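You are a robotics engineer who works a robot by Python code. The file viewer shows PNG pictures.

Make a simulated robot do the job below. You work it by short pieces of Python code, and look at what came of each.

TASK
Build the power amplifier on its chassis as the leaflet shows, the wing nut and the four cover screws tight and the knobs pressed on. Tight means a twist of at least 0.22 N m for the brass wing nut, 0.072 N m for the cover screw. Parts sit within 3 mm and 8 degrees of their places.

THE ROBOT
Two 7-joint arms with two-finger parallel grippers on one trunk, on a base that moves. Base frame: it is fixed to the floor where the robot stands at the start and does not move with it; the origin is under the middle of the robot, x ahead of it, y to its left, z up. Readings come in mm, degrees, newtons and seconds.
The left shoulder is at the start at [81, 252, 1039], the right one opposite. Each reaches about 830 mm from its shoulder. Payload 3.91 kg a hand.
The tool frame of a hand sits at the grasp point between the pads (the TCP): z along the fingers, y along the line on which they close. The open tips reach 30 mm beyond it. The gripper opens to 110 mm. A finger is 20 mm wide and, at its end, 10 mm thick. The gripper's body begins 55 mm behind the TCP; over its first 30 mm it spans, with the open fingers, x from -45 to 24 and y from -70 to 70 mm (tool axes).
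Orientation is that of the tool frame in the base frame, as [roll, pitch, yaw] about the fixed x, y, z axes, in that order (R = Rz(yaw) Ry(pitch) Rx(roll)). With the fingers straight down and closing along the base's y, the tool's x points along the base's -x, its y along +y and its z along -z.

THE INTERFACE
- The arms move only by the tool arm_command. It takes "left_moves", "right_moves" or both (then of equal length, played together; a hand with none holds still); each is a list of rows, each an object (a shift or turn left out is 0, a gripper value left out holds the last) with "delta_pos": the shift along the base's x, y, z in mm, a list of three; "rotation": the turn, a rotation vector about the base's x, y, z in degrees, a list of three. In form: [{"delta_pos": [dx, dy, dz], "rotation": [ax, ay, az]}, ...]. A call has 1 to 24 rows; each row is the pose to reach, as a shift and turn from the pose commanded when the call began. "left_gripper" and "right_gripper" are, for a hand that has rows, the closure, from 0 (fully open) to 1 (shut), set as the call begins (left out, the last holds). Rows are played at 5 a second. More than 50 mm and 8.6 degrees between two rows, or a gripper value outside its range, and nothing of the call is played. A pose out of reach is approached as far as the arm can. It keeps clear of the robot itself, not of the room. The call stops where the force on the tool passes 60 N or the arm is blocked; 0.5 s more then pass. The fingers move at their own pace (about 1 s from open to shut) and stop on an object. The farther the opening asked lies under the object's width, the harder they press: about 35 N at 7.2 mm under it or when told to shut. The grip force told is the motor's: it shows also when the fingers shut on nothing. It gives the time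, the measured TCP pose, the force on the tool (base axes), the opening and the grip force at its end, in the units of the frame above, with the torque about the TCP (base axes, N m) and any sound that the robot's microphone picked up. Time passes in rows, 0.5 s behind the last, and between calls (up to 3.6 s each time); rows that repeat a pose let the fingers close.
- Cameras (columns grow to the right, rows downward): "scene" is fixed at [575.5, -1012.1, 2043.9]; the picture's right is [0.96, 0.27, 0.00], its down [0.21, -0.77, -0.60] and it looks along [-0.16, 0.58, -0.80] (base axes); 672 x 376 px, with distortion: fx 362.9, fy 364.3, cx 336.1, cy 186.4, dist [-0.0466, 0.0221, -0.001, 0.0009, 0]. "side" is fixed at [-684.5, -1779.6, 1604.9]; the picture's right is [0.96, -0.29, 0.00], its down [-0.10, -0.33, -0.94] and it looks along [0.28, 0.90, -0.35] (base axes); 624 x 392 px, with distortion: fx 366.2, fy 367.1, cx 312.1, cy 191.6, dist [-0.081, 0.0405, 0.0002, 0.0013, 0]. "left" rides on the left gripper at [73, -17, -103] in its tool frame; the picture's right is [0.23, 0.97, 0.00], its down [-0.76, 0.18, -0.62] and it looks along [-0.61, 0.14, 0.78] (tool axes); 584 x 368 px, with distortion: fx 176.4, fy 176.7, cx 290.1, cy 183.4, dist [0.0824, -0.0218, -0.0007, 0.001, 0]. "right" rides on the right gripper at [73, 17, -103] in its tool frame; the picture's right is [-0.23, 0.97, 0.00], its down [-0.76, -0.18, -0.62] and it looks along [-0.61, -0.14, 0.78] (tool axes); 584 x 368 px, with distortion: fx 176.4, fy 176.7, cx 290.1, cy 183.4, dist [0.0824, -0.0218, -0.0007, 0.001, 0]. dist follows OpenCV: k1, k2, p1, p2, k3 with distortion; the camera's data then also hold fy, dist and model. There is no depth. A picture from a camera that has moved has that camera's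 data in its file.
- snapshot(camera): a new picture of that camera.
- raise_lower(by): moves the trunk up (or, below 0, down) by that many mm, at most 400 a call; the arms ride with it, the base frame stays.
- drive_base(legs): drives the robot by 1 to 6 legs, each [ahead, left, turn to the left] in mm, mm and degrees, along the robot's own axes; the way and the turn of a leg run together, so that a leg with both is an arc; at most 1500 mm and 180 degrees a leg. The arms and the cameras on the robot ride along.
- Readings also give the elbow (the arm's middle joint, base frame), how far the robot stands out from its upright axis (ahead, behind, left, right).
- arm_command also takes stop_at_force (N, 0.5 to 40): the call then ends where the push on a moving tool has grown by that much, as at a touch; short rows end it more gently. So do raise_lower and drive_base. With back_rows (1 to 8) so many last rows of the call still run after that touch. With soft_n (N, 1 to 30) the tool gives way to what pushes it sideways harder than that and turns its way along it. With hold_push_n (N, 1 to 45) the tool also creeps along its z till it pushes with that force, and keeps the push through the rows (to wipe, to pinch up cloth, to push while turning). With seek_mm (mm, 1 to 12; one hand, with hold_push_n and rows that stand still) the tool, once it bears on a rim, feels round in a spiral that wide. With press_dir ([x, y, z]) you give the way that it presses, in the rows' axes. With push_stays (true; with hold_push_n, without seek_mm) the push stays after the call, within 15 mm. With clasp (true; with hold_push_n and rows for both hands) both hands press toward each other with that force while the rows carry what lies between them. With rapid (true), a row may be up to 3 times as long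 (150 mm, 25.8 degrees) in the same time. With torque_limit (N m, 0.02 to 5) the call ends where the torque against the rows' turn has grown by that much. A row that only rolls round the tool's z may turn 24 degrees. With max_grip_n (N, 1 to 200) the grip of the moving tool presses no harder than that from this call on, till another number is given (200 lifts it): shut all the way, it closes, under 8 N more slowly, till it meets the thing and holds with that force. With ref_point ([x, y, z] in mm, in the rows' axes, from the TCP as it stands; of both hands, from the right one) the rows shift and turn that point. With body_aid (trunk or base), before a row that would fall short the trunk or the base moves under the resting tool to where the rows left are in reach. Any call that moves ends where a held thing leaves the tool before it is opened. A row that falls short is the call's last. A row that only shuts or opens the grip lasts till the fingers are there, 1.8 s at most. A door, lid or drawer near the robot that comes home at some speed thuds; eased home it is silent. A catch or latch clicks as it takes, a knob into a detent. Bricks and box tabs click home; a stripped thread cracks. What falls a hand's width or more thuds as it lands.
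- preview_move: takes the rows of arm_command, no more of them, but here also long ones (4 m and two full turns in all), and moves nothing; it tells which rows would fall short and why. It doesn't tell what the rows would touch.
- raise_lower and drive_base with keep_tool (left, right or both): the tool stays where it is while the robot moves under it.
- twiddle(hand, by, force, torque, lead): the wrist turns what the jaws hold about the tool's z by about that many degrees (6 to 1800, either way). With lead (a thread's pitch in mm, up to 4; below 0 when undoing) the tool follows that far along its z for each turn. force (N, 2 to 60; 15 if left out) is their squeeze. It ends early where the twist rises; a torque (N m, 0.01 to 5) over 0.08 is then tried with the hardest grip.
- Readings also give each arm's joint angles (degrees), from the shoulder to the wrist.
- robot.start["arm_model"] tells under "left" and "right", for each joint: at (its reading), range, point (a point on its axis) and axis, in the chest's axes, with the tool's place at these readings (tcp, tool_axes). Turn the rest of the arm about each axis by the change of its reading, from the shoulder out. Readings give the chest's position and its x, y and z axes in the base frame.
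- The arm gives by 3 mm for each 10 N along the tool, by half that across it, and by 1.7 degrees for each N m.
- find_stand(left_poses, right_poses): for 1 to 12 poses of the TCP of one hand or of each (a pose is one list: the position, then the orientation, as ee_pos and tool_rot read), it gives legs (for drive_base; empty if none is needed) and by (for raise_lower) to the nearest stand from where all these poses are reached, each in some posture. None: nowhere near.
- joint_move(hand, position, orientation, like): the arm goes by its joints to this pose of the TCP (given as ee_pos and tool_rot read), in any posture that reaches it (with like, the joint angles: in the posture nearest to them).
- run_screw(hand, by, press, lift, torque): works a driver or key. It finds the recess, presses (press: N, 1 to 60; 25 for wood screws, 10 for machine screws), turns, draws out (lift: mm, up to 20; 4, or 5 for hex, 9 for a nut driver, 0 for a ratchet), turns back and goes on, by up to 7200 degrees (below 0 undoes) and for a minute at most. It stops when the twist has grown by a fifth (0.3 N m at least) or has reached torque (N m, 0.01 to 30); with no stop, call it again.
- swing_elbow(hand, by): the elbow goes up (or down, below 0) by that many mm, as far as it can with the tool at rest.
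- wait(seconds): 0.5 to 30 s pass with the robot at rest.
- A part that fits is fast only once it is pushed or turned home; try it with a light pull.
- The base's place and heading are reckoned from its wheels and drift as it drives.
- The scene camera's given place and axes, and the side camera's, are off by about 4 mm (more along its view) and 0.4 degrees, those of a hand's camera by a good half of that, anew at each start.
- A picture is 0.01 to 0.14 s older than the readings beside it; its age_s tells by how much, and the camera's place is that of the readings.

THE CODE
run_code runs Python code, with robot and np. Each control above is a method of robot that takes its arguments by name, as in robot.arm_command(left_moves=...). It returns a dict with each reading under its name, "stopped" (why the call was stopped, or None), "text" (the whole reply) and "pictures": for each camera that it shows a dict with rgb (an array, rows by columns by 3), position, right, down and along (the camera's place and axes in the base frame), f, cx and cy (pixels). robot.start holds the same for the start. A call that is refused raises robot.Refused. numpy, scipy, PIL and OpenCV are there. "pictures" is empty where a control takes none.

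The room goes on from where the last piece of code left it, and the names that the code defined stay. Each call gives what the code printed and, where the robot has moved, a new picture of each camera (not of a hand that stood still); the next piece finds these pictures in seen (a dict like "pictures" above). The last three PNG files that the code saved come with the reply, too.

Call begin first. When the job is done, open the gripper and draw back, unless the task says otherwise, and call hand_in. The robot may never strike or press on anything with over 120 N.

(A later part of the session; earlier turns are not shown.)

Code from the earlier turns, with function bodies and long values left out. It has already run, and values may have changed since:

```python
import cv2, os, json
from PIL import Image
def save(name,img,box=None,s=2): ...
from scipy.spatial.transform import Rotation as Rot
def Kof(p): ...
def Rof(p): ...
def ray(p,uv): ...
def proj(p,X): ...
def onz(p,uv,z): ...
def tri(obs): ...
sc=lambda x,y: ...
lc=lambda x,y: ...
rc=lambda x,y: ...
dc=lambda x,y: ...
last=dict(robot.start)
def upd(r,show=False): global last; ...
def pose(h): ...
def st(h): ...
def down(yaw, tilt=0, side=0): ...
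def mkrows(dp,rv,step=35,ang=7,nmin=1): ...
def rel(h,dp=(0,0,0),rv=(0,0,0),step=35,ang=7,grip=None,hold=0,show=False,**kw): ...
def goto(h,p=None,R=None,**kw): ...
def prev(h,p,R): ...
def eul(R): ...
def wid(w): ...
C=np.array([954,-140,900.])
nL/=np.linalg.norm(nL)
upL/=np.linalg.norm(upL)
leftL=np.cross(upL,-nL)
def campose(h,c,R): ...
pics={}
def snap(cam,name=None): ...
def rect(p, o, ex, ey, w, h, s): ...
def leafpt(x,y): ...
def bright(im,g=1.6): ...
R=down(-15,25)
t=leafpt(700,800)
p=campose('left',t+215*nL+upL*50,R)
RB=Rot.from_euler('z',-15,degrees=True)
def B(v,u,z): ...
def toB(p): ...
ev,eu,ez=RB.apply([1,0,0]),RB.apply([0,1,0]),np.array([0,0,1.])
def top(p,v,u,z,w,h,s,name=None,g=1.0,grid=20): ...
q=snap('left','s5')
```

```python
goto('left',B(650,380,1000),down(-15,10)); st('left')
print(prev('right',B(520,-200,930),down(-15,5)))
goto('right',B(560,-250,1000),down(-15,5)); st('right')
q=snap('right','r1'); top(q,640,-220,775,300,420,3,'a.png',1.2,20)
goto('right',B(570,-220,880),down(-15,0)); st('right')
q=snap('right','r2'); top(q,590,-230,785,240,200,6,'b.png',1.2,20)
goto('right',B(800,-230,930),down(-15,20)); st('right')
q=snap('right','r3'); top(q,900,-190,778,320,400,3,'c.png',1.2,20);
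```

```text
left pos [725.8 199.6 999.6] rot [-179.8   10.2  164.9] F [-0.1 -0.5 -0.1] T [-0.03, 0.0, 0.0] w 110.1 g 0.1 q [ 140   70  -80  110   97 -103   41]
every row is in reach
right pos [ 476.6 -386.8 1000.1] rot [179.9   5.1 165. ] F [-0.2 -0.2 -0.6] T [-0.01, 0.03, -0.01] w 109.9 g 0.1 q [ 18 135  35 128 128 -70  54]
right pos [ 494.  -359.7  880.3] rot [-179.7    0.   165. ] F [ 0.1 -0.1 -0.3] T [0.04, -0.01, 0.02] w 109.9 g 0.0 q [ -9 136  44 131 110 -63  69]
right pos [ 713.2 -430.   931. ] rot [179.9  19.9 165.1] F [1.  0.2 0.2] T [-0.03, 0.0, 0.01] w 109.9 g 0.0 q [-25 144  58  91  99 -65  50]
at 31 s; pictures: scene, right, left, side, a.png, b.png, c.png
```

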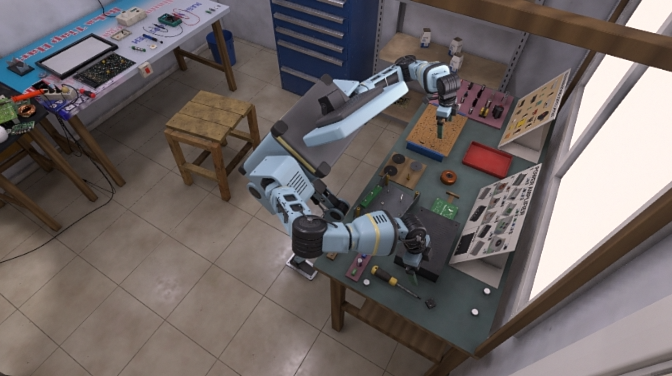

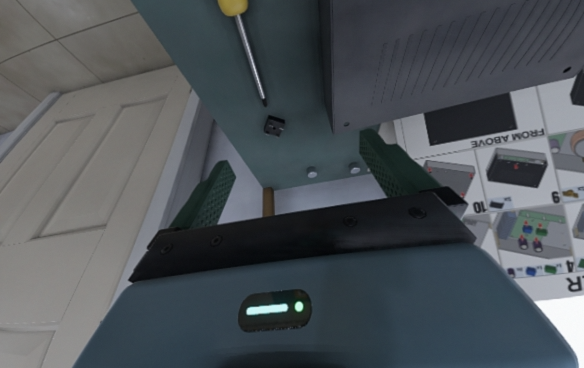

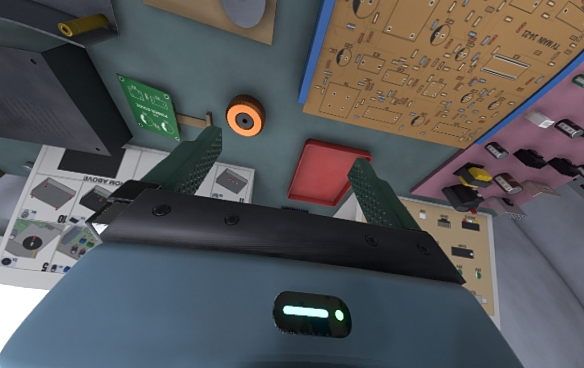

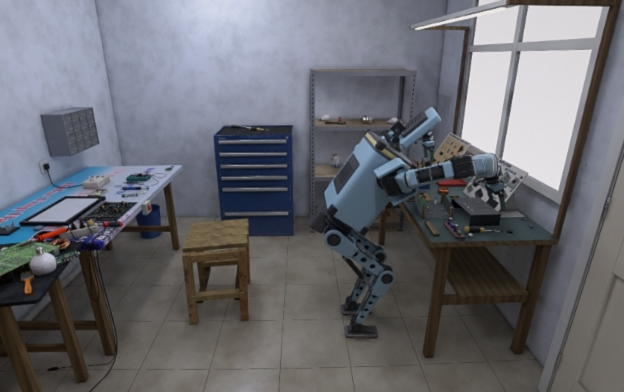

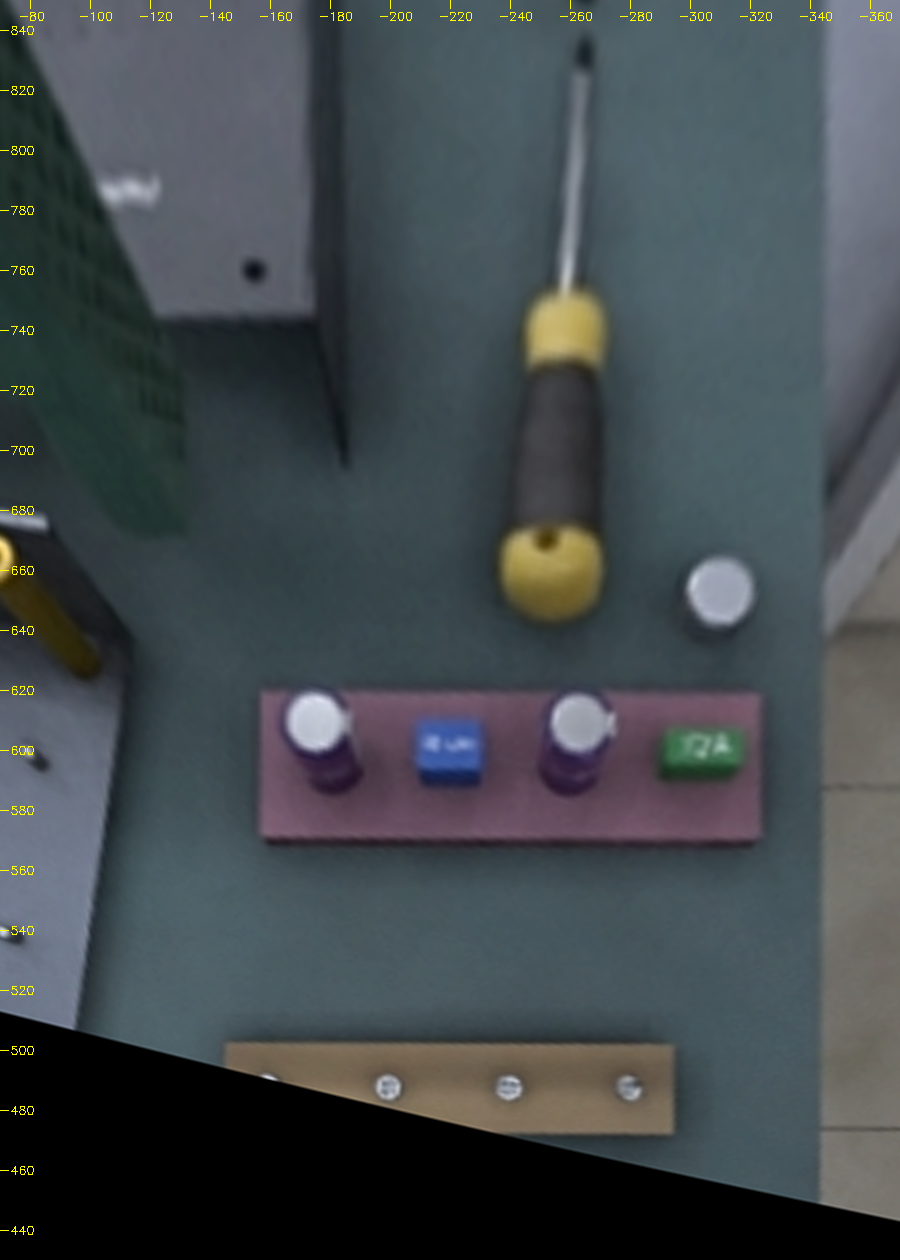

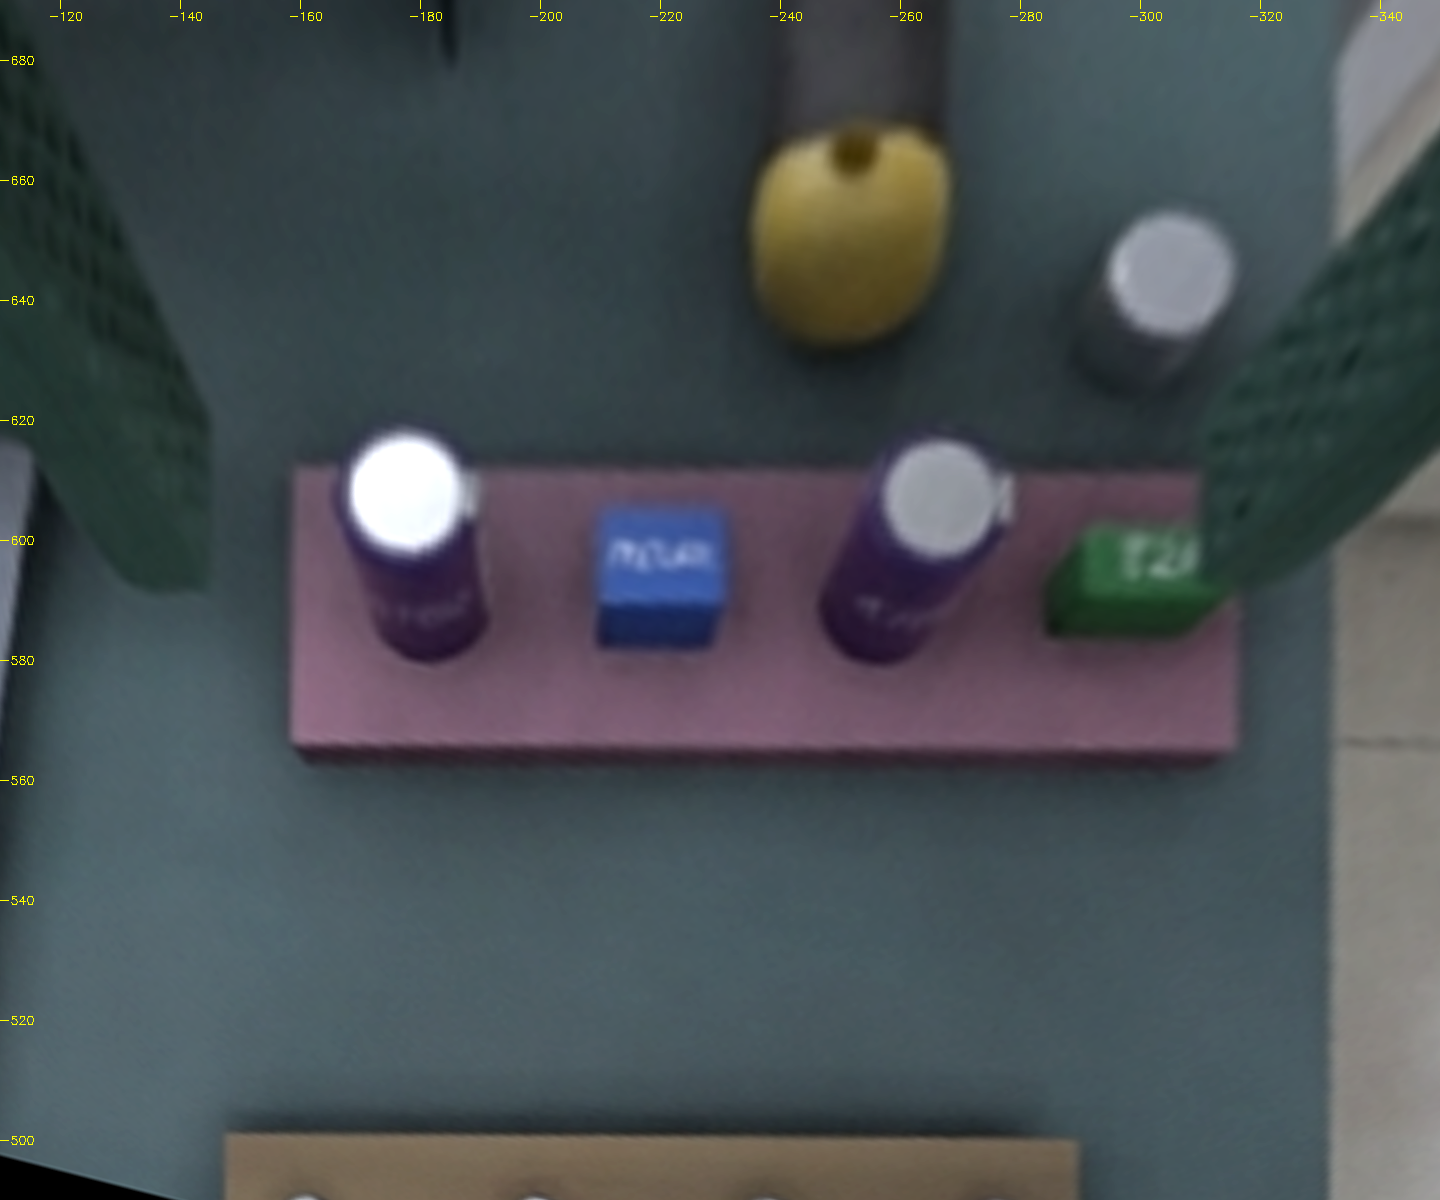

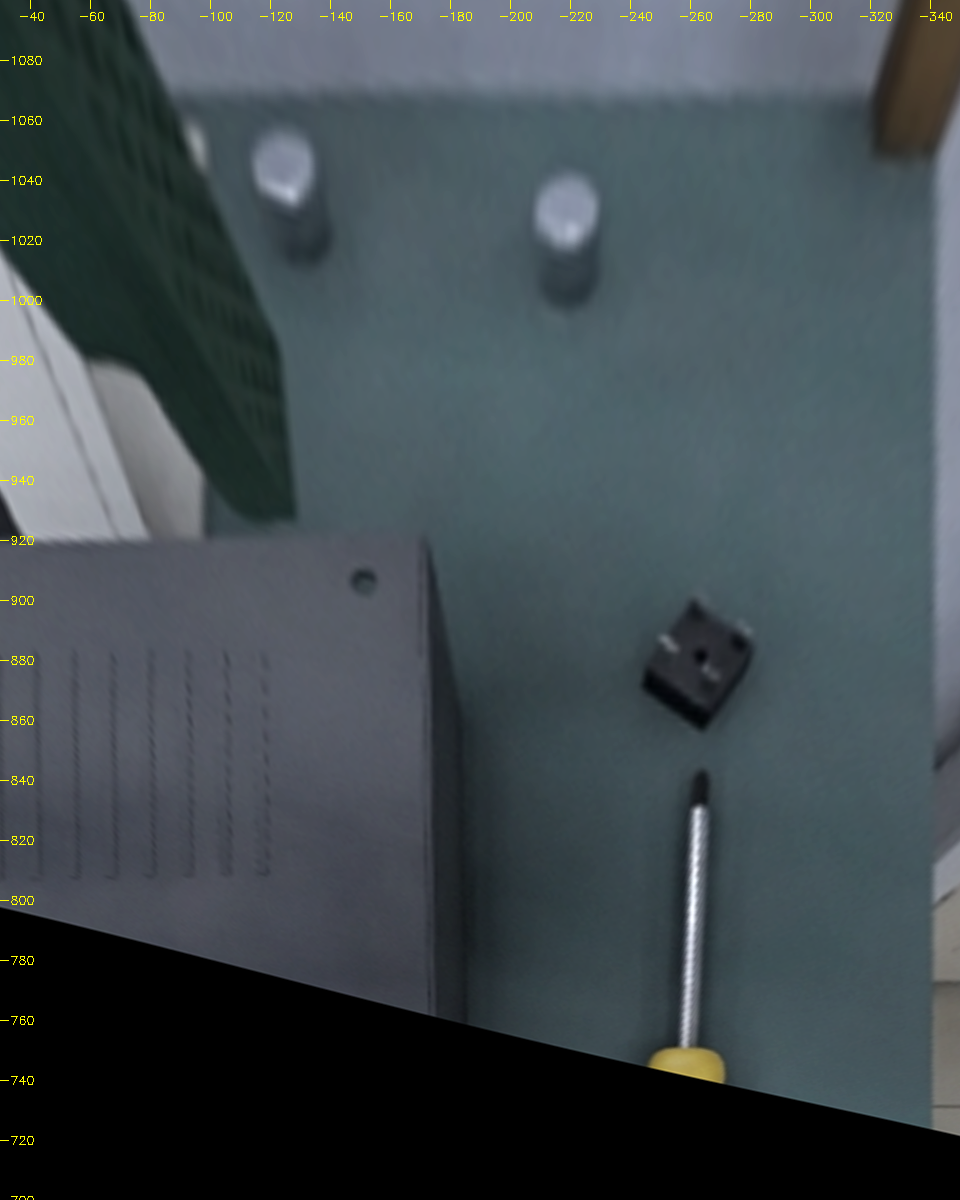

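```python
for n,p in pics.items():
    if n in('s1','s2','s3','r1','r2','r3'):
        print(n,np.round(p['R'].inv().apply(p['position']-p['tcp']),2).tolist(),np.round((p['R'].inv()*Rot.from_matrix(Rof(p))).as_rotvec(degrees=True),2).tolist())
def lookpose(h,t,R,d,ang=14):
    # TCP pose with target t at distance d from the camera, ang degrees from the tool's z toward the picture's middle
    dr=np.array([-np.sin(np.radians(ang)),0,np.cos(np.radians(ang))])
    return campose(h,np.array(t)-d*R.apply(dr),R)
T=B(600,10,830)
plan=[(-15,0,0,250),(25,0,0,240),(65,5,0,240),(95,10,0,240),(45,25,0,260),(-15,25,0,270),(-15,10,25,250),(-50,5,0,240),(-15,0,-20,250)]
for i,(y,t,s,d) in enumerate(plan):
    R=down(y,t,s);p=lookpose('right',T,R,d)
    print(i,toB(p),prev('right',p,R)[:200])
```

```text
s1 [72.62, -18.27, -101.07] [-32.47, -25.84, 73.67]
s2 [74.16, -16.85, -103.58] [-32.59, -25.86, 73.81]
s3 [72.52, -16.78, -103.66] [-32.42, -25.79, 73.8]
r1 [73.17, 17.33, -102.98] [-27.34, -34.51, 98.7]
r2 [75.15, 16.8, -102.89] [-27.43, -34.56, 98.77]
r3 [73.52, 16.22, -101.88] [-27.34, -34.56, 98.67]
0 [612.5  -7.  969.6] right hand would fall short: row 1 (row 1: joint 2 at its end (1 is at the shoulder); short by 176.0 mm and 12.0 degrees; another posture of the arm reaches the last pose; with body_aid the robot look
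1 [622.4   6.6 959.9] right hand would fall short: row 1 (row 1: joint 2 at its end (1 is at the shoulder); short by 181.0 mm and 27.0 degrees; another posture of the arm reaches the last pose; with body_aid the robot look
2 [617.4  10.6 960.7] right hand would fall short: row 1 (row 1: joint 2 at its end (1 is at the shoulder); short by 153.0 mm and 40.0 degrees; another posture of the arm reaches the last pose; with body_aid the robot look
3 [618.7   8.4 960.5] right hand would fall short: row 1 (row 1: joint 2 at its end (1 is at the shoulder); short by 130.0 mm and 47.0 degrees; another posture of the arm reaches the last pose; with body_aid the robot look
4 [587.8 -45.2 969.6] every row is in reach
5 [539.8  -7.  977.3] right hand would fall short: row 1 (row 1: joint 2 at its end (1 is at the shoulder); short by 149.0 mm and 2.0 degrees; another posture of the arm reaches the last pose; with body_aid the robot looks
6 [591.6 -64.4 949.7] every row is in reach
7 [593.2  -6.  960.7] right hand would fall short: row 1 (row 1: joint 2 at its end (1 is at the shoulder); short by 184.0 mm and 23.0 degrees; another posture of the arm reaches the last pose; with body_aid the robot look
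8 [612.5  41.8 967. ] right hand would fall short: row 1 (row 1: joint 2 at its end (1 is at the shoulder); short by 255.0 mm and 21.0 degrees; another posture of the arm reaches the last pose; with body_aid the robot look
at 31 s; pictures: scene, side
```

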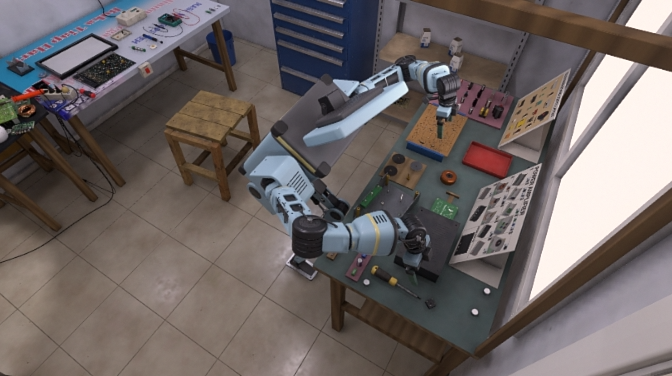

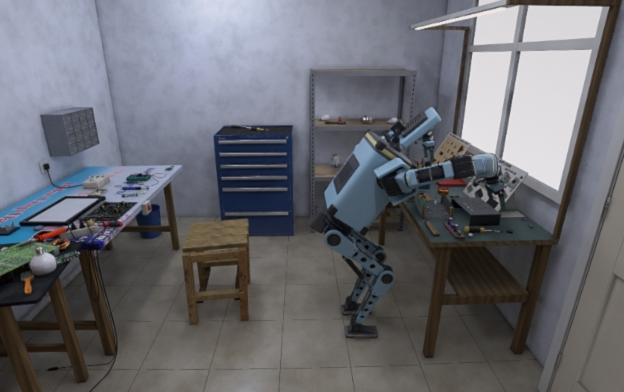

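```python
AM=robot.start['arm_model']
def chest():
    return np.array(last['chest position'],float),Rot.from_matrix(np.array(last['chest axes']).T)
def fk(h,q,full=False):
    m=AM[h]; Rm=np.eye(3); t=np.zeros(3); pts=[];axs=[]
    for i in range(7):
        a=np.array(m['axis'][i]);a/=np.linalg.norm(a);c=np.array(m['point'][i])
        pts.append(Rm@c+t);axs.append(Rm@a)
        th=np.radians(q[i]-m['at'][i]);K=np.array([[0,-a[2],a[1]],[a[2],0,-a[0]],[-a[1],a[0],0]])
        Ri=np.eye(3)+np.sin(th)*K+(1-np.cos(th))*K@K
        t=t+Rm@(c-Ri@c);Rm=Rm@Ri
    p=Rm@np.array(m['tcp'])+t;Rt=Rm@np.array(m['tool_axes']).T
    return (p,Rt,np.array(pts),np.array(axs)) if full else (p,Rt)
def ik(h,p,R,q0,ch=None,it=80):
    cp,cR=ch or chest(); pt=cR.inv().apply(np.array(p)-cp); Rt=(cR.inv()*R).as_matrix()
    rg=np.array(AM[h]['range']);q=np.clip(np.array(q0,float),rg[:,0]+1,rg[:,1]-1)
    for k in range(it):
        pp,RR,pts,axs=fk(h,q,True)
        e=np.r_[pt-pp,200*Rot.from_matrix(Rt@RR.T).as_rotvec()]
        if np.linalg.norm(e)<0.3 and k>25: break
        J=np.vstack([np.cross(axs,pp-pts).T,200*axs.T])
        Jp=J.T@np.linalg.inv(J@J.T+100*np.eye(6))
        mid=(q-rg.mean(1))/(rg[:,1]-rg[:,0])*2
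        dq=Jp@e-(0.15*(np.eye(7)-Jp@J)@(mid**7) if k<it-15 else 0)
        dq=np.degrees(dq); dq*=min(1,20/np.abs(dq).max()) if np.abs(dq).max()>0 else 1
        q=np.clip(q+dq,rg[:,0]+1,rg[:,1]-1)
    pp,RR,pts,axs=fk(h,q,True)
    err=np.linalg.norm(np.r_[pt-pp,200*Rot.from_matrix(Rt@RR.T).as_rotvec()])
    return q,err,np.minimum(q-rg[:,0],rg[:,1]-q).min(),toB(cp+cR.apply(pts[3]))
rng=np.random.default_rng(0)
def iks(h,p,R,n=25,ch=None):
    rg=np.array(AM[h]['range']);out=[]
    for i in range(n):
        q,e,m,el=ik(h,p,R,rng.uniform(rg[:,0],rg[:,1]),ch)
        if e<2 and all(np.abs(q-o[0]).max()>25 for o in out): out.append((q,m,el))
    return sorted(out,key=lambda o:-o[1])
cp,cR=chest()
for h in('left','right'):
    p,Rt=fk(h,last[h+'_joint angles']);print(h,cp+cR.apply(p),pose(h)[0])
for t in [(570,20,820),(590,-230,820),(875,-262,800)]:
    print(t)
    for q,m,el in iks('right',B(*t),down(-15)): print('  ',np.round(q),round(m),el)
for i in range(3):
    r=robot.snapshot(camera='right');print(r['text'] if i==0 else '',r['pictures']['right']['position'])
for i in range(3):
    r=upd(robot.wait(seconds=1));st('right');r=robot.snapshot(camera='right');print(r['pictures']['right']['position'],last['chest position'])
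```

```text
left [725.1 198.1 999.9] [ 725.6  198.5 1000.5]
right [ 713.4 -430.7  930.8] [ 713.2 -430.   931. ]
(570, 20, 820)
   [ 142.    7. -110.  110.  102.  -68.   97.] 28 [ 573.5 -268.2 1120.6]
   [122.  11. -91. 110. -93.  90. -82.] 25 [ 584.5 -288.3 1012.7]
   [ 105.    9.  -75.  110.   75. -107.   96.] 8 [ 569.8 -277.3  926.2]
(590, -230, 820)
   [ 132.   55. -103.  127.   90.  -82.   72.] 17 [ 465.3 -509.1 1052.6]
   [-42. 126.  70. 127.  91. -78.  72.] 17 [ 466.1 -506.1 1070.9]
   [105.  54. -71. 127.  83. -99.  70.] 16 [ 460.3 -506.6  965.8]
   [-21. 134.  45. 127.  99. -61.  70.] 13 [ 468.5 -475.4 1152.5]
   [ -20.  135.   43.  127.  -80.   60. -110.] 12 [ 468.7 -472.2 1157.9]
(875, -262, 800)
   [ 124.   19. -101.   39.   99.  -83.   19.] 32 [ 576.6 -334.1 1022.4]
   [ 105.  -10.   34.   39.  -36. -103.  -13.] 12 [ 573.7 -212.6  945. ]
   [ 126.   19. -106.   39.  -77.   82. -161.] 11 [ 577.  -332.9 1028.4]
   [ 103.    7.  -18.   39.   20. -105.    6.] 10 [ 572.  -283.1  935.2]
   [ 130.  -15.  122.   39. -118.  -76.  -19.] 8 [ 580.5 -190.7 1048.2]
   [114. -17.  68.  39. 111.  94. 160.] 6 [ 576.3 -184.8  980.5]
taken [ 617.  -387.8 1001.8]
 [ 617.  -387.8 1001.8]
 [ 617.  -387.8 1001.8]
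right pos [ 712.8 -430.1  930.8] rot [179.9  20.  165.2] F [0.5 0.6 0. ] T [-0.01, -0.03, 0.0] w 109.9 g 0.0 q [-25 144  58  92  99 -65  51]
[ 616.3 -388.  1001.5] [228.1, -61.8, 1039.8]
right pos [ 712.8 -430.1  930.7] rot [179.9  20.  165.2] F [ 0.6 -0.2 -1.1] T [-0.02, -0.05, 0.01] w 109.9 g 0.1 q [-25 144  58  92  99 -65  51]
[ 616.3 -388.  1001.5] [228.1, -61.8, 1039.8]
right pos [ 712.8 -430.   930.8] rot [179.9  20.  165.2] F [-0.4  0.  -0.4] T [0.04, -0.02, 0.01] w 109.9 g 0.0 q [-25 144  58  92  99 -65  51]
[ 616.4 -388.  1001.5] [228.1, -61.8, 1039.8]
at 34 s; pictures: scene, side
```

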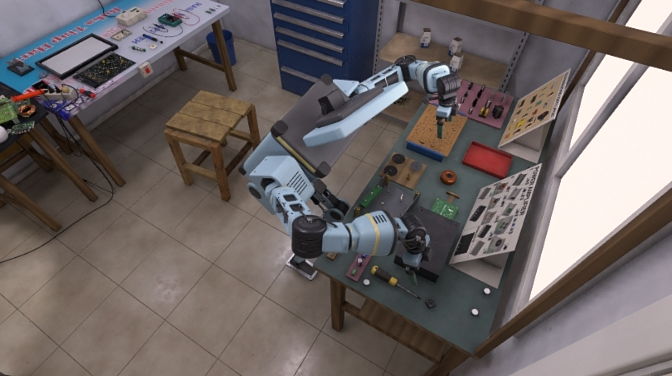

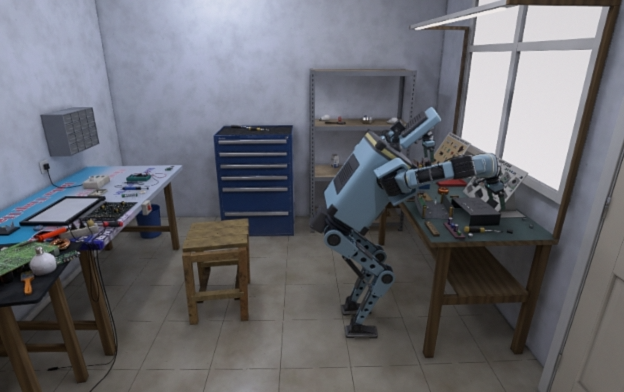

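```python
goto('right',B(640,-350,1030),down(-15,10)); 
goto('right',B(540,-450,1030),down(-15,0)); st('right')
p=B(540,-430,1030);R=down(-15,0)
q1,e,m,el=ik('right',p,R,[132,55,-103,127,90,-82,72]);print(q1,e,m,el)
q0=np.array(last['right_joint angles']);cp,cR=chest()
for a in np.linspace(0,1,6):
    pp,RR,pts,axs=fk('right',q0+(q1-q0)*a,True);print(toB(cp+cR.apply(pp)),toB(cp+cR.apply(pts[3])))
```

```text
right pos [ 404.2 -573.8 1029.3] rot [-180.     0.   164.9] F [ 0.1 -0.1  0.2] T [-0.04, 0.03, 0.04] w 109.9 g 0.1 q [   8   97   57  115  110 -115   34]
[ 150.2   82.2  -81.7  116.6  110.2 -114.    39.8] 20.46908473276041 1.0 [ 317.8 -578.4 1065.9]
[ 539.3 -448.8 1029.4] [ 296.2 -579.9 1081.6]
[ 527.6 -463.3 1024.5] [ 277.  -583.6 1069. ]
[ 526.  -463.3 1015.6] [ 274.4 -585.4 1051. ]
[ 533.7 -450.8 1011.3] [ 286.8 -584.9 1040.1]
[ 544.3 -433.4 1016.6] [ 305.4 -582.3 1044.7]
[ 550.8 -421.  1031. ] [ 317.8 -578.4 1065.9]
at 37 s; pictures: scene, right, side
```

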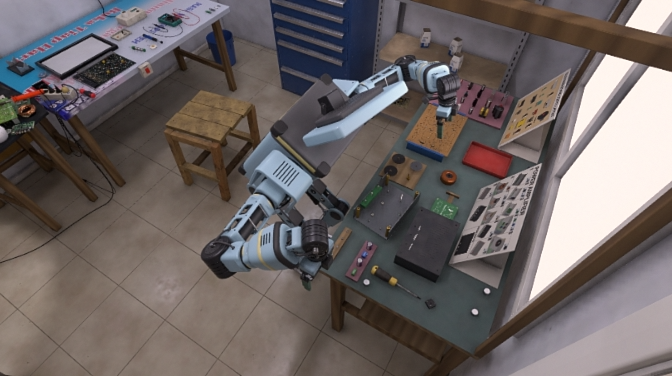

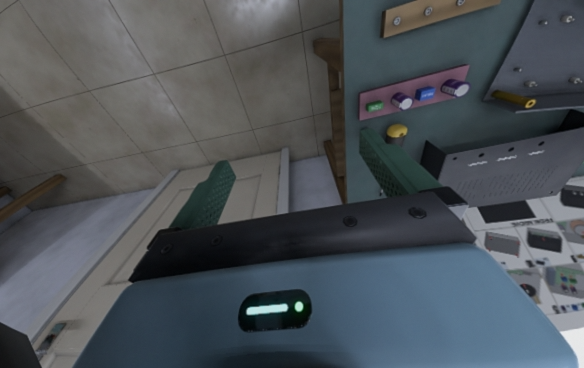

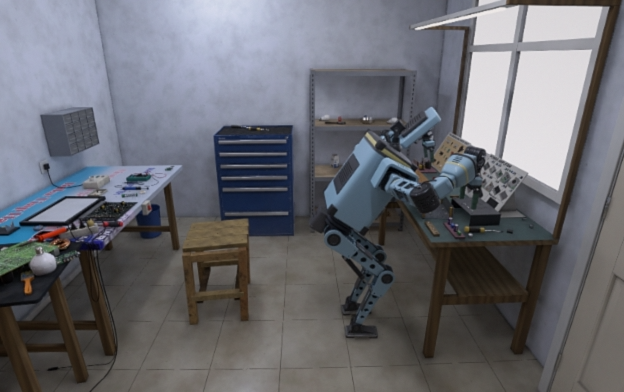

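```python
p=B(570,-380,1000);R=down(-15,10)
q1,e,m,el=ik('right',p,R,[132,55,-103,127,90,-82,72]);print(q1,e,m,el)
upd(robot.joint_move(hand='right',position=p.tolist(),orientation=eul(R),like=q1.tolist()));st('right')
goto('right',B(600,-100,980),down(-15,10));st('right')
for i,(y,t,s,d) in enumerate(plan):
    R=down(y,t,s);p=lookpose('right',T,R,d)
    print(i,toB(p),prev('right',p,R)[:200])
```

```text
[ 141.    79.9  -76.8  125.1  102.8 -105.5   47. ] 0.04370586629178057 9.468250892401798 [ 333.8 -575.3 1061.1]
right pos [ 452.6 -513.9  999.9] rot [179.9   9.9 165.2] F [-0.6  0.6 -0.7] T [0.0, 0.0, 0.05] w 109.9 g 0.2 q [ 17 104  44 124 109 -95  43]
  >> right hand out of reach, approached as far as the arm can: row 9 (row 9: joint 2 at its end (1 is at the shoulder); short by 6.0 mm and 0.0 degrees)
MISS [-1.9 -6.2  0.5]
right pos [ 551.8 -258.1  980.5] rot [-180.    10.   164.4] F [-0.2  1.2 -0.2] T [0.02, 0.01, 0.02] w 109.9 g 0.0 q [-26 147  87 119 107 -89  86]
0 [612.5  -7.  969.6] right hand would fall short: row 1 (row 1: joint 2 at its end (1 is at the shoulder); short by 101.0 mm and 10.0 degrees; another posture of the arm reaches the last pose; with body_aid the robot look
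1 [622.4   6.6 959.9] right hand would fall short: row 1 (row 1: joint 2 at its end (1 is at the shoulder); short by 117.0 mm and 41.0 degrees; another posture of the arm reaches the last pose; with body_aid the robot look
2 [617.4  10.6 960.7] right hand would fall short: row 1 (row 1: joint 2 at its end (1 is at the shoulder); short by 119.0 mm and 80.0 degrees; another posture of the arm reaches the last pose; with body_aid the robot look
3 [618.7   8.4 960.5] right hand would fall short: row 1 (row 1: joint 2 at its end (1 is at the shoulder); short by 116.0 mm and 108.0 degrees; another posture of the arm reaches the last pose; with body_aid the robot loo
4 [587.8 -45.2 969.6] every row is in reach
5 [539.8  -7.  977.3] right hand would fall short: row 1 (row 1: joint 2 at its end (1 is at the shoulder); short by 116.0 mm and 15.0 degrees; another posture of the arm reaches the last pose; with body_aid the robot look
6 [591.6 -64.4 949.7] every row is in reach
7 [593.2  -6.  960.7] right hand would fall short: row 1 (row 1: joint 2 at its end (1 is at the shoulder); short by 103.0 mm and 34.0 degrees; another posture of the arm reaches the last pose; with body_aid the robot look
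8 [612.5  41.8 967. ] right hand would fall short: row 1 (row 1: joint 2 at its end (1 is at the shoulder); short by 150.0 mm and 22.0 degrees; another posture of the arm reaches the last pose; with body_aid the robot look
at 45 s; pictures: scene, right, side
```

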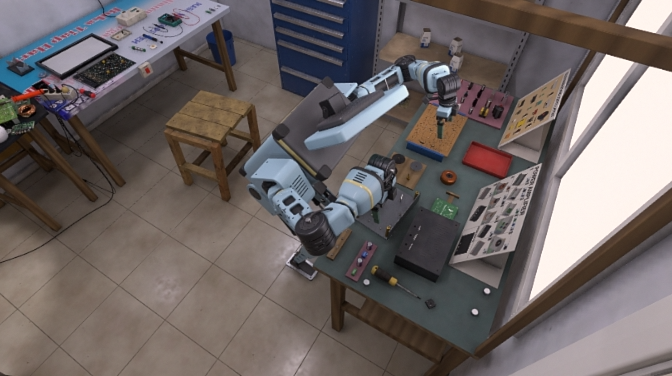

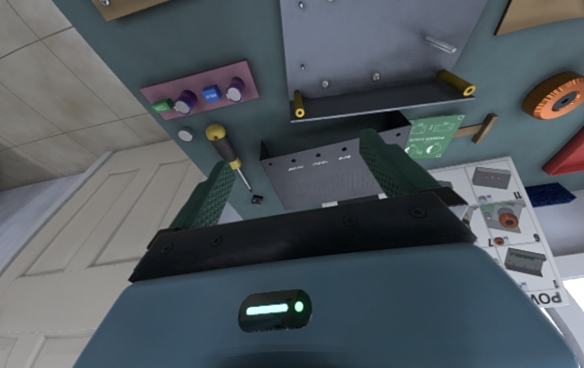

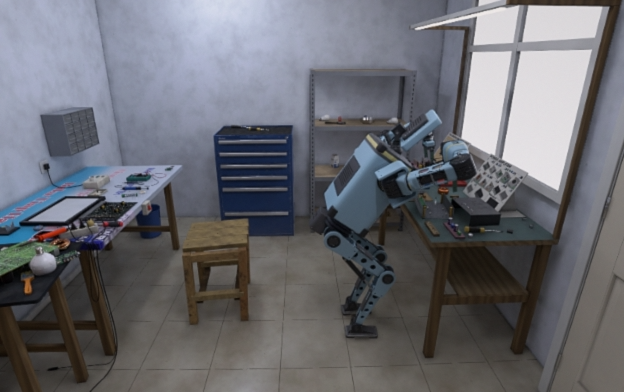

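```python
goto('right',B(560,-430,1010),down(-15,10));st('right')
p=B(620,-40,1000);R=down(-15,10)
q1,e,m,el=ik('right',p,R,[132,20,-90,110,90,-82,72]);print(q1,e,m,el)
q0=np.array(last['right_joint angles']);cp,cR=chest()
for a in np.linspace(0,1,6):
    pp,RR,pts,axs=fk('right',q0+(q1-q0)*a,True);print(toB(cp+cR.apply(pp)),toB(cp+cR.apply(pts[3])))
try:
    r=upd(robot.joint_move(hand='right',position=p.tolist(),orientation=eul(R),like=q1.tolist()));st('right');print(r['text'][-400:])
except robot.Refused as ex: print(ex)
```

```text
right pos [ 428.4 -560.9 1009. ] rot [179.8  10.2 165.2] F [-0.2 -0.1  0.5] T [-0.02, 0.04, 0.02] w 109.9 g 0.1 q [ -17   95   85  120  104 -108   37]
[147.1  21.  -84.6 107.  103.9 -95.9  87.2] 0.023539582876646814 19.148371034914334 [ 550.5 -343.1 1141.5]
[ 559.6 -430.4 1010.9] [ 299.9 -581.  1050.2]
[ 547.4 -466.   965.7] [ 259.9 -583.4  977.7]
[ 590.1 -402.5  922.3] [ 312.9 -557.5  896. ]
[ 641.2 -258.   942.7] [ 432.4 -502.9  887.7]
[ 635.4 -108.2  988.5] [ 536.4 -427.2  983.7]
[ 620.  -40. 1000.] [ 550.5 -343.1 1141.5]
right pos [ 587.4 -221.2 1000.1] rot [167.7  12.1 167.5] F [-0.5 -0.3 -0.3] T [0.06, 0.01, 0.0] w 109.9 g 0.1 q [-41 148  95 116  98 -82  82]
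idth: 109.9
right_gripper_force: 0.1
right_joint angles: [-41.1, 147.8, 95.0, 115.7, 98.1, -82.2, 81.6]
right_elbow: [411.4, -531.3, 1139.3]
trunk travel left (down, up): [-276.0, 238.0]
robot x, y, heading: [161.3, -43.5, -14.9]
stands out: [512.0, 313.0, 628.0, 467.0]
chest position: [223.8, -59.9, 1065.3]
chest axes: [[0.8126, -0.2183, -0.5404], [0.2594, 0.9658, 0.0], [0.5219, -0.1402, 0.8414]]
at 55 s; pictures: scene, right, side
```

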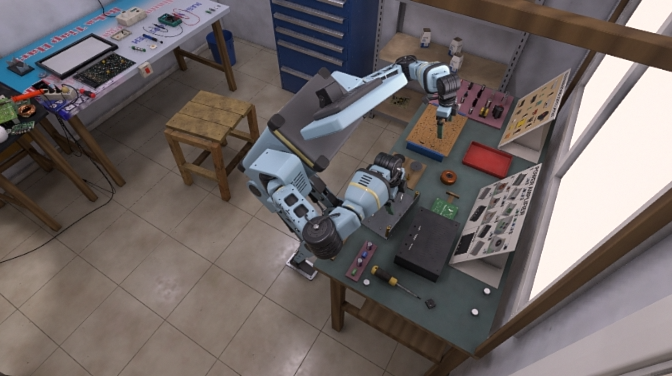

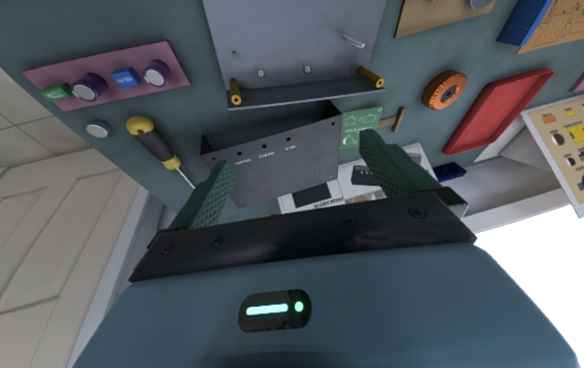

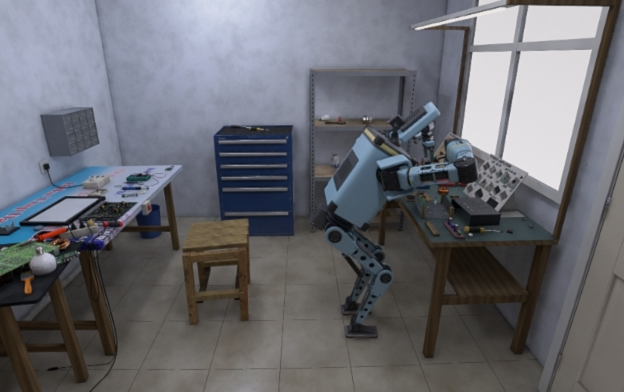

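```python
print(r['text'][:300])
goto('right',B(560,-430,1030),down(-15,20));st('right')
goto('right',B(590,-470,1080),down(-15,55));st('right');print(toB(last['right_elbow']))
r=upd(robot.swing_elbow(hand='right',by=150));st('right');print(toB(last['right_elbow']))
```

```text
clock: 55.0
left_ee_pos: [725.8, 198.6, 1000.1]
left_tool_rot: [180.0, 10.2, 165.0]
left_contact_force: [-0.2, 0.5, -0.3]
left_ft_torque: [-0.01, 0.0, -0.01]
left_width: 110.1
left_gripper_force: 0.1
left_joint angles: [125.4, 70.0, -69.5, 111.5, 92.5, -103.5, 41.4]
left_elbow: [517.4, 436.0, 1071.9
MISS [ 1.3 21.5  1.7]
right pos [ 430.9 -538.8 1031.7] rot [-168.2   18.3  162.1] F [0.3 0.2 0.6] T [-0.02, -0.02, 0.01] w 109.9 g 0.0 q [ -22   99   95  129   96 -114   50]
right pos [ 448.5 -607.2 1076.9] rot [-180.    55.2  164.9] F [ 0.9 -0.5  0.1] T [-0.01, 0.03, 0.05] w 109.9 g 0.0 q [-17  78  95 129  85 -78  28]
[ 220.7 -583.5  996.5]
right pos [ 448.4 -605.7 1075.9] rot [-180.    55.1  165. ] F [ 0.3 -0.2  0. ] T [0.02, -0.01, 0.0] w 109.9 g 0.0 q [-65  72 134 130  90 -65  29]
[ 179.6 -576.3 1050.1]
at 61 s; pictures: scene, right, side
```

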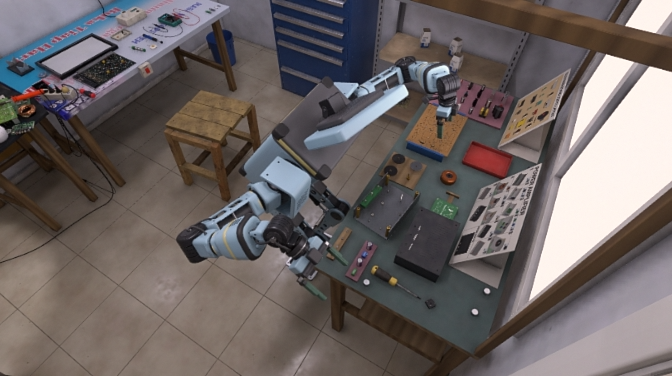

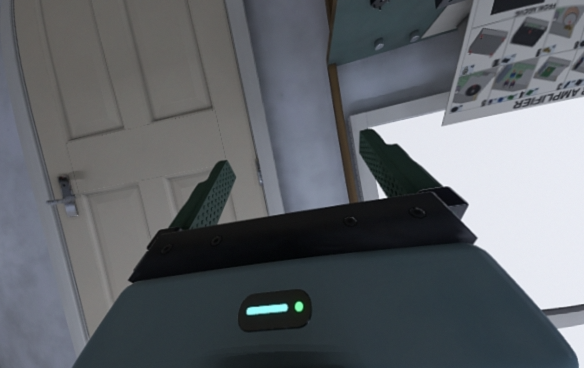

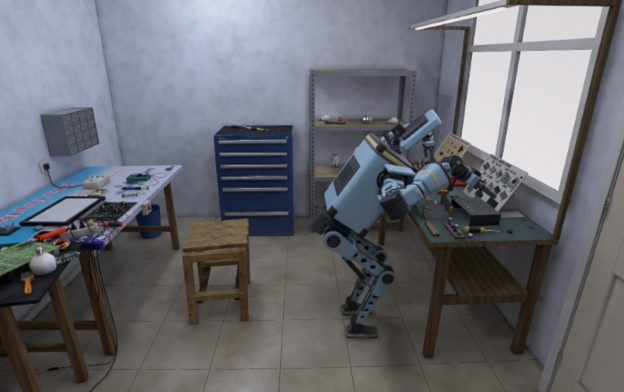

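```python
r=upd(robot.swing_elbow(hand='right',by=-220));st('right');print(toB(last['right_elbow']))
goto('right',B(680,-400,1080),down(-15,55));st('right');print(toB(last['right_elbow']))
goto('right',B(700,-250,1030),down(-15,35));st('right');print(toB(last['right_elbow']))
```

```text
right pos [ 448.4 -605.9 1075.6] rot [-180.    55.1  165. ] F [-0.2 -0.2 -0.8] T [-0.04, 0.01, -0.01] w 109.9 g 0.0 q [-50  76 122 129  88 -70  29]
[ 195.5 -580.5 1027. ]
right pos [ 552.1 -562.6 1083.1] rot [-180.    55.1  164.9] F [-0.2 -0.2  1.1] T [0.0, 0.0, 0.02] w 109.9 g 0.1 q [-49  98 118 124  73 -77  42]
[ 322.6 -578.3 1038.9]
right pos [ 612.5 -421.9 1029.7] rot [180.   34.7 164.6] F [ 0.   0.  -0.2] T [0.0, -0.01, 0.03] w 109.9 g 0.1 q [-45 126 110 119  77 -96  62]
[ 468.3 -505.4 1065.9]
at 68 s; pictures: scene, right, side
```

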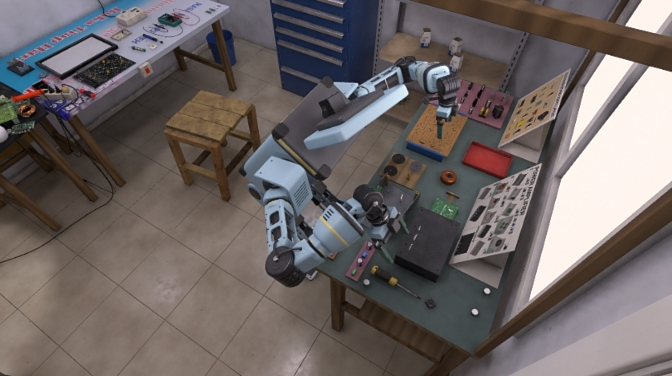

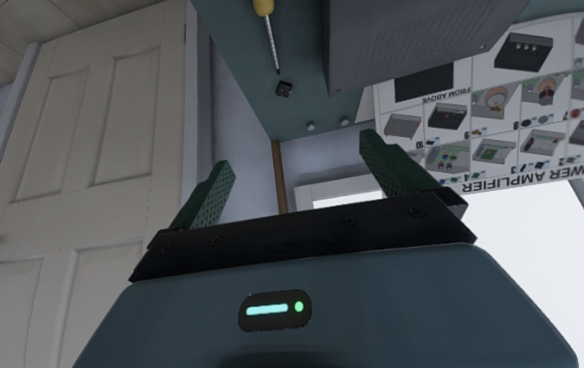

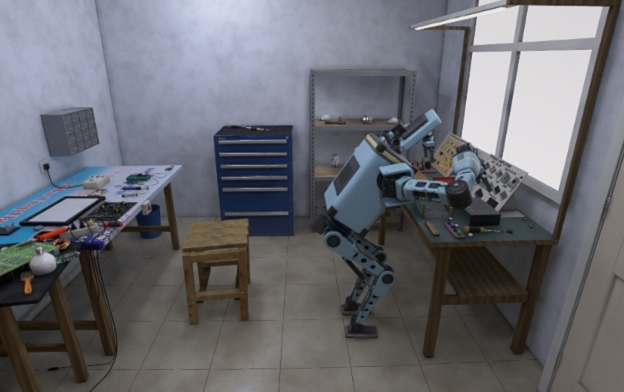

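```python
print(r['text'][-200:])
goto('right',B(590,-560,1060),down(-15,50));st('right');print(toB(last['right_elbow']))
goto('right',B(520,-600,780),down(-15,50));st('right');print(toB(last['right_elbow']))
r=upd(robot.swing_elbow(hand='right',by=-150));st('right');print(toB(last['right_elbow']),r['text'][-200:])
goto('right',B(740,-560,820),down(-15,50));st('right');print(toB(last['right_elbow']))
```

```text
eading: [161.3, -43.5, -14.9]
stands out: [512.0, 319.0, 623.0, 651.0]
chest position: [230.3, -62.2, 1027.2]
chest axes: [[0.7919, -0.2127, -0.5724], [0.2594, 0.9658, 0.0], [0.5528, -0.1485, 0.8199]]
right pos [ 424.1 -695.4 1061.5] rot [179.6  50.2 165. ] F [ 0.  -0.3 -0.4] T [0.0, -0.01, -0.01] w 109.9 g 0.1 q [-38  74 108 114  93 -74   9]
[ 190.6 -579.2 1010.2]
right pos [ 347.7 -714.9  777.3] rot [-179.7   49.9  165.3] F [-0.3 -0.6 -0.2] T [-0.02, 0.03, -0.02] w 109.9 g 0.0 q [-41  52  63 117  86 -31 -14]
[  79.2 -531.1  956.5]
right pos [ 347.9 -714.6  777.5] rot [-179.6   50.1  165.5] F [-0.3 -0.3  0.1] T [0.0, 0.0, -0.02] w 109.9 g 0.0 q [ -5  37  58 117  74 -61 -22]
[ 102.6 -473.2  818.9] eading: [161.3, -43.5, -14.9]
stands out: [512.0, 318.0, 624.0, 669.0]
chest position: [229.0, -62.1, 1031.7]
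chest axes: [[0.7947, -0.2135, -0.5683], [0.2594, 0.9658, 0.0], [0.5488, -0.1474, 0.8229]]
right pos [ 568.8 -732.   821.1] rot [-179.5   49.9  165.4] F [-1.  -0.3  0.1] T [0.01, 0.01, 0.0] w 109.9 g 0.1 q [ 38  65   8  98  61 -54   5]
[ 290.6 -553.9  883.4]
at 76 s; pictures: scene, right, side
```

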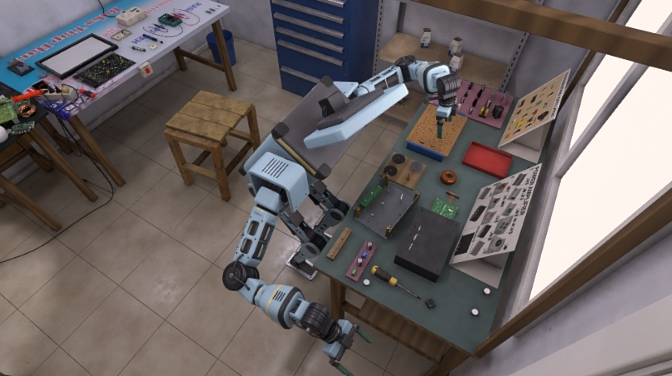

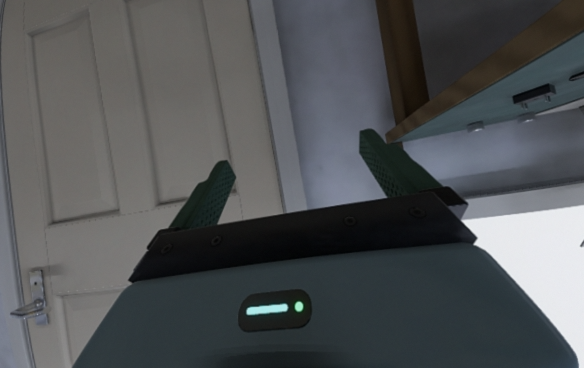

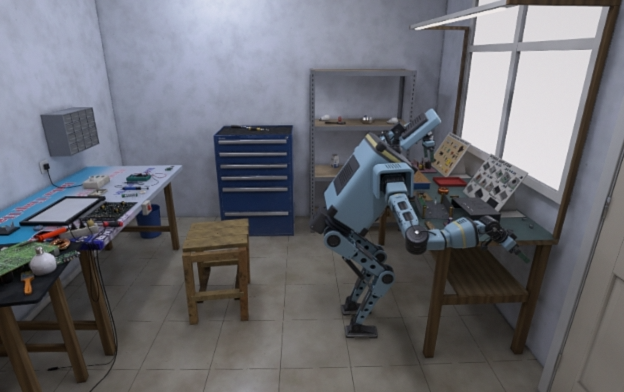

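```python
goto('right',B(830,-520,900),down(-15,50));st('right');print(toB(last['right_elbow']))
goto('right',B(830,-470,1020),down(-15,45));st('right');print(toB(last['right_elbow']))
goto('right',B(760,-300,1020),down(-15,25));st('right');print(toB(last['right_elbow']))
goto('right',B(620,-100,990),down(-15,10));st('right');print(toB(last['right_elbow']))
for i,(y,t,s,d) in enumerate(plan):
    R=down(y,t,s);p=lookpose('right',T,R,d)
    print(i,toB(p),prev('right',p,R)[:200])
```

```text
right pos [ 669.4 -715.1  899.4] rot [179.4  50.  164.5] F [-0.1 -0.1  0.3] T [-0.01, -0.04, 0.01] w 109.9 g 0.0 q [ 76  55 -14  87  54 -68   6]
[ 405.7 -520.6  890.8]
right pos [ 679.9 -669.7 1020.2] rot [-179.6   44.9  165.2] F [-1.   0.3  0.1] T [-0.02, -0.01, -0.01] w 109.9 g 0.0 q [ 99  50 -21  86  52 -90  10]
[ 470.9 -501.7  952.6]
right pos [ 656.  -487.  1019.8] rot [179.9  25.2 164.5] F [ 1.1 -0.2  0.3] T [0.0, -0.01, 0.0] w 109.9 g 0.1 q [ 116   45  -47   99   69 -110   42]
[ 505.9 -471.9 1006. ]
right pos [ 572.1 -256.3  991. ] rot [-179.9   10.1  165. ] F [0.  0.5 0.5] T [0.02, 0.01, 0.02] w 109.9 g 0.0 q [ 142   31  -79  114  101 -101   85]
[ 540.4 -397.  1105. ]
0 [612.5  -7.  969.6] every row is in reach
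1 [622.4   6.6 959.9] every row is in reach
2 [617.4  10.6 960.7] every row is in reach
3 [618.7   8.4 960.5] every row is in reach
4 [587.8 -45.2 969.6] every row is in reach
5 [539.8  -7.  977.3] every row is in reach
6 [591.6 -64.4 949.7] every row is in reach
7 [593.2  -6.  960.7] every row is in reach
8 [612.5  41.8 967. ] every row is in reach
at 83 s; pictures: scene, right, side
```

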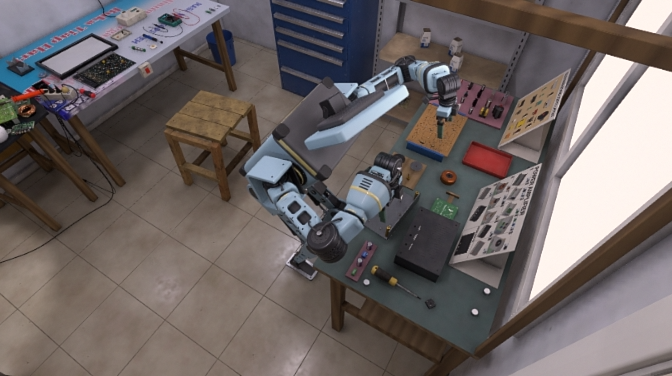

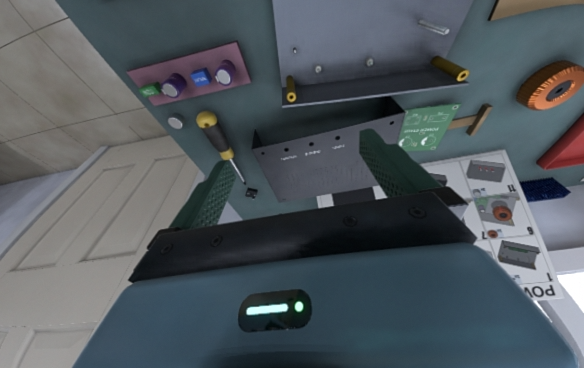

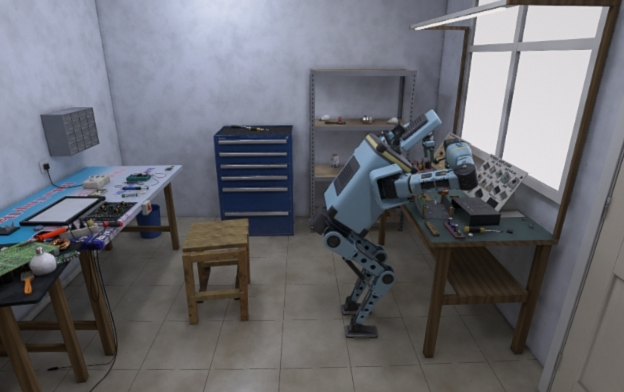

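```python
def wait(s=0.8): return upd(robot.wait(seconds=s))
def snap(cam,name=None,w=0.8):
    if w: wait(w)
    p=robot.snapshot(camera=cam)['pictures'][cam]
    if cam in('left','right'):
        p['tcp'],p['R']=pose(cam); p['hand']=cam; p['w']=last[cam+'_width']
        p['pos0']=np.array(p['position']);p['R0']=Rof(p)
        if 'applycal' in globals(): applycal(p)
    if name: pics[name]=p
    return p
def safego(h,p,R,**kw):
    t=prev(h,p,R)
    if 'every row is in reach' not in t: print('SKIP',t[:260]); return False
    goto(h,p,R,**kw); return True
for i,(y,t,s,d) in enumerate(plan+[(10,10,0,190),(70,0,0,190)]):
    R=down(y,t,s);p=lookpose('right',T,R,d)
    if safego('right',p,R): snap('right','cr%d'%i)
goto('right',B(620,-100,990),down(-15,10));goto('right',B(650,-300,1000),down(-15,15));st('right')
goto('left',B(620,100,980),down(-15,10))
for i,(y,t,s,d) in enumerate(plan+[(10,10,0,190),(70,0,0,190)]):
    R=down(-30-y,t,-s);p=lookpose('left',T+B(0,20,0),R,d)
    if safego('left',p,R): snap('left','cl%d'%i)
st('left')
for n,p in pics.items():
    if n[0]=='c':
        print(n,np.round(p['R'].inv().apply(p['position']-p['tcp']),2).tolist(),np.round((p['R'].inv()*Rot.from_matrix(Rof(p))).as_rotvec(degrees=True),2).tolist())
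```

```text
right pos [ 550.8 -458.4  999.3] rot [-180.   15.  165.] F [-0.5  0.1  0.2] T [-0.04, 0.04, 0.0] w 109.9 g 0.1 q [152  62 -91 116  99 -96  55]
left pos [ 599.5 -155.5  911.7] rot [180.   -0.4  79.9] F [ 0.6 -0.2  0.9] T [-0.02, 0.01, 0.03] w 110.1 g 0.0 q [138  15 -88 102 103 -93   3]
cr0 [74.46, 16.51, -103.99] [-27.37, -34.55, 98.7]
cr1 [74.72, 18.35, -103.0] [-27.41, -34.55, 98.75]
cr2 [72.3, 18.44, -102.37] [-27.34, -34.53, 98.69]
cr3 [72.77, 17.13, -101.63] [-27.33, -34.57, 98.91]
cr4 [72.26, 17.76, -102.33] [-27.51, -34.51, 98.84]
cr5 [74.39, 16.72, -101.57] [-27.41, -34.57, 98.76]
cr6 [74.52, 17.01, -103.12] [-27.34, -34.58, 98.76]
cr7 [72.9, 16.65, -102.29] [-27.43, -34.62, 98.71]
cr8 [74.76, 17.46, -103.79] [-27.31, -34.52, 98.9]
cr9 [74.28, 17.86, -101.37] [-27.46, -34.52, 98.73]
cr10 [72.88, 19.19, -103.71] [-27.57, -34.56, 98.73]
cl0 [72.72, -18.15, -101.73] [-32.5, -25.95, 73.74]
cl1 [73.6, -18.11, -103.53] [-32.39, -25.8, 73.74]
cl2 [71.96, -17.55, -102.76] [-32.59, -25.81, 73.71]
cl3 [72.7, -16.56, -102.21] [-32.51, -25.89, 73.66]
cl4 [72.09, -15.82, -101.84] [-32.49, -25.73, 73.84]
cl5 [70.57, -16.57, -103.09] [-32.38, -25.82, 73.9]
cl6 [73.75, -17.41, -101.69] [-32.35, -25.82, 73.89]
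cl7 [73.6, -17.58, -103.28] [-32.49, -25.77, 73.79]
cl8 [73.21, -16.46, -104.76] [-32.5, -25.79, 73.67]
cl9 [71.99, -17.32, -105.01] [-32.35, -25.88, 73.69]
cl10 [71.94, -17.66, -104.3] [-32.66, -25.61, 73.59]
at 145 s; pictures: scene, right, left, side
```

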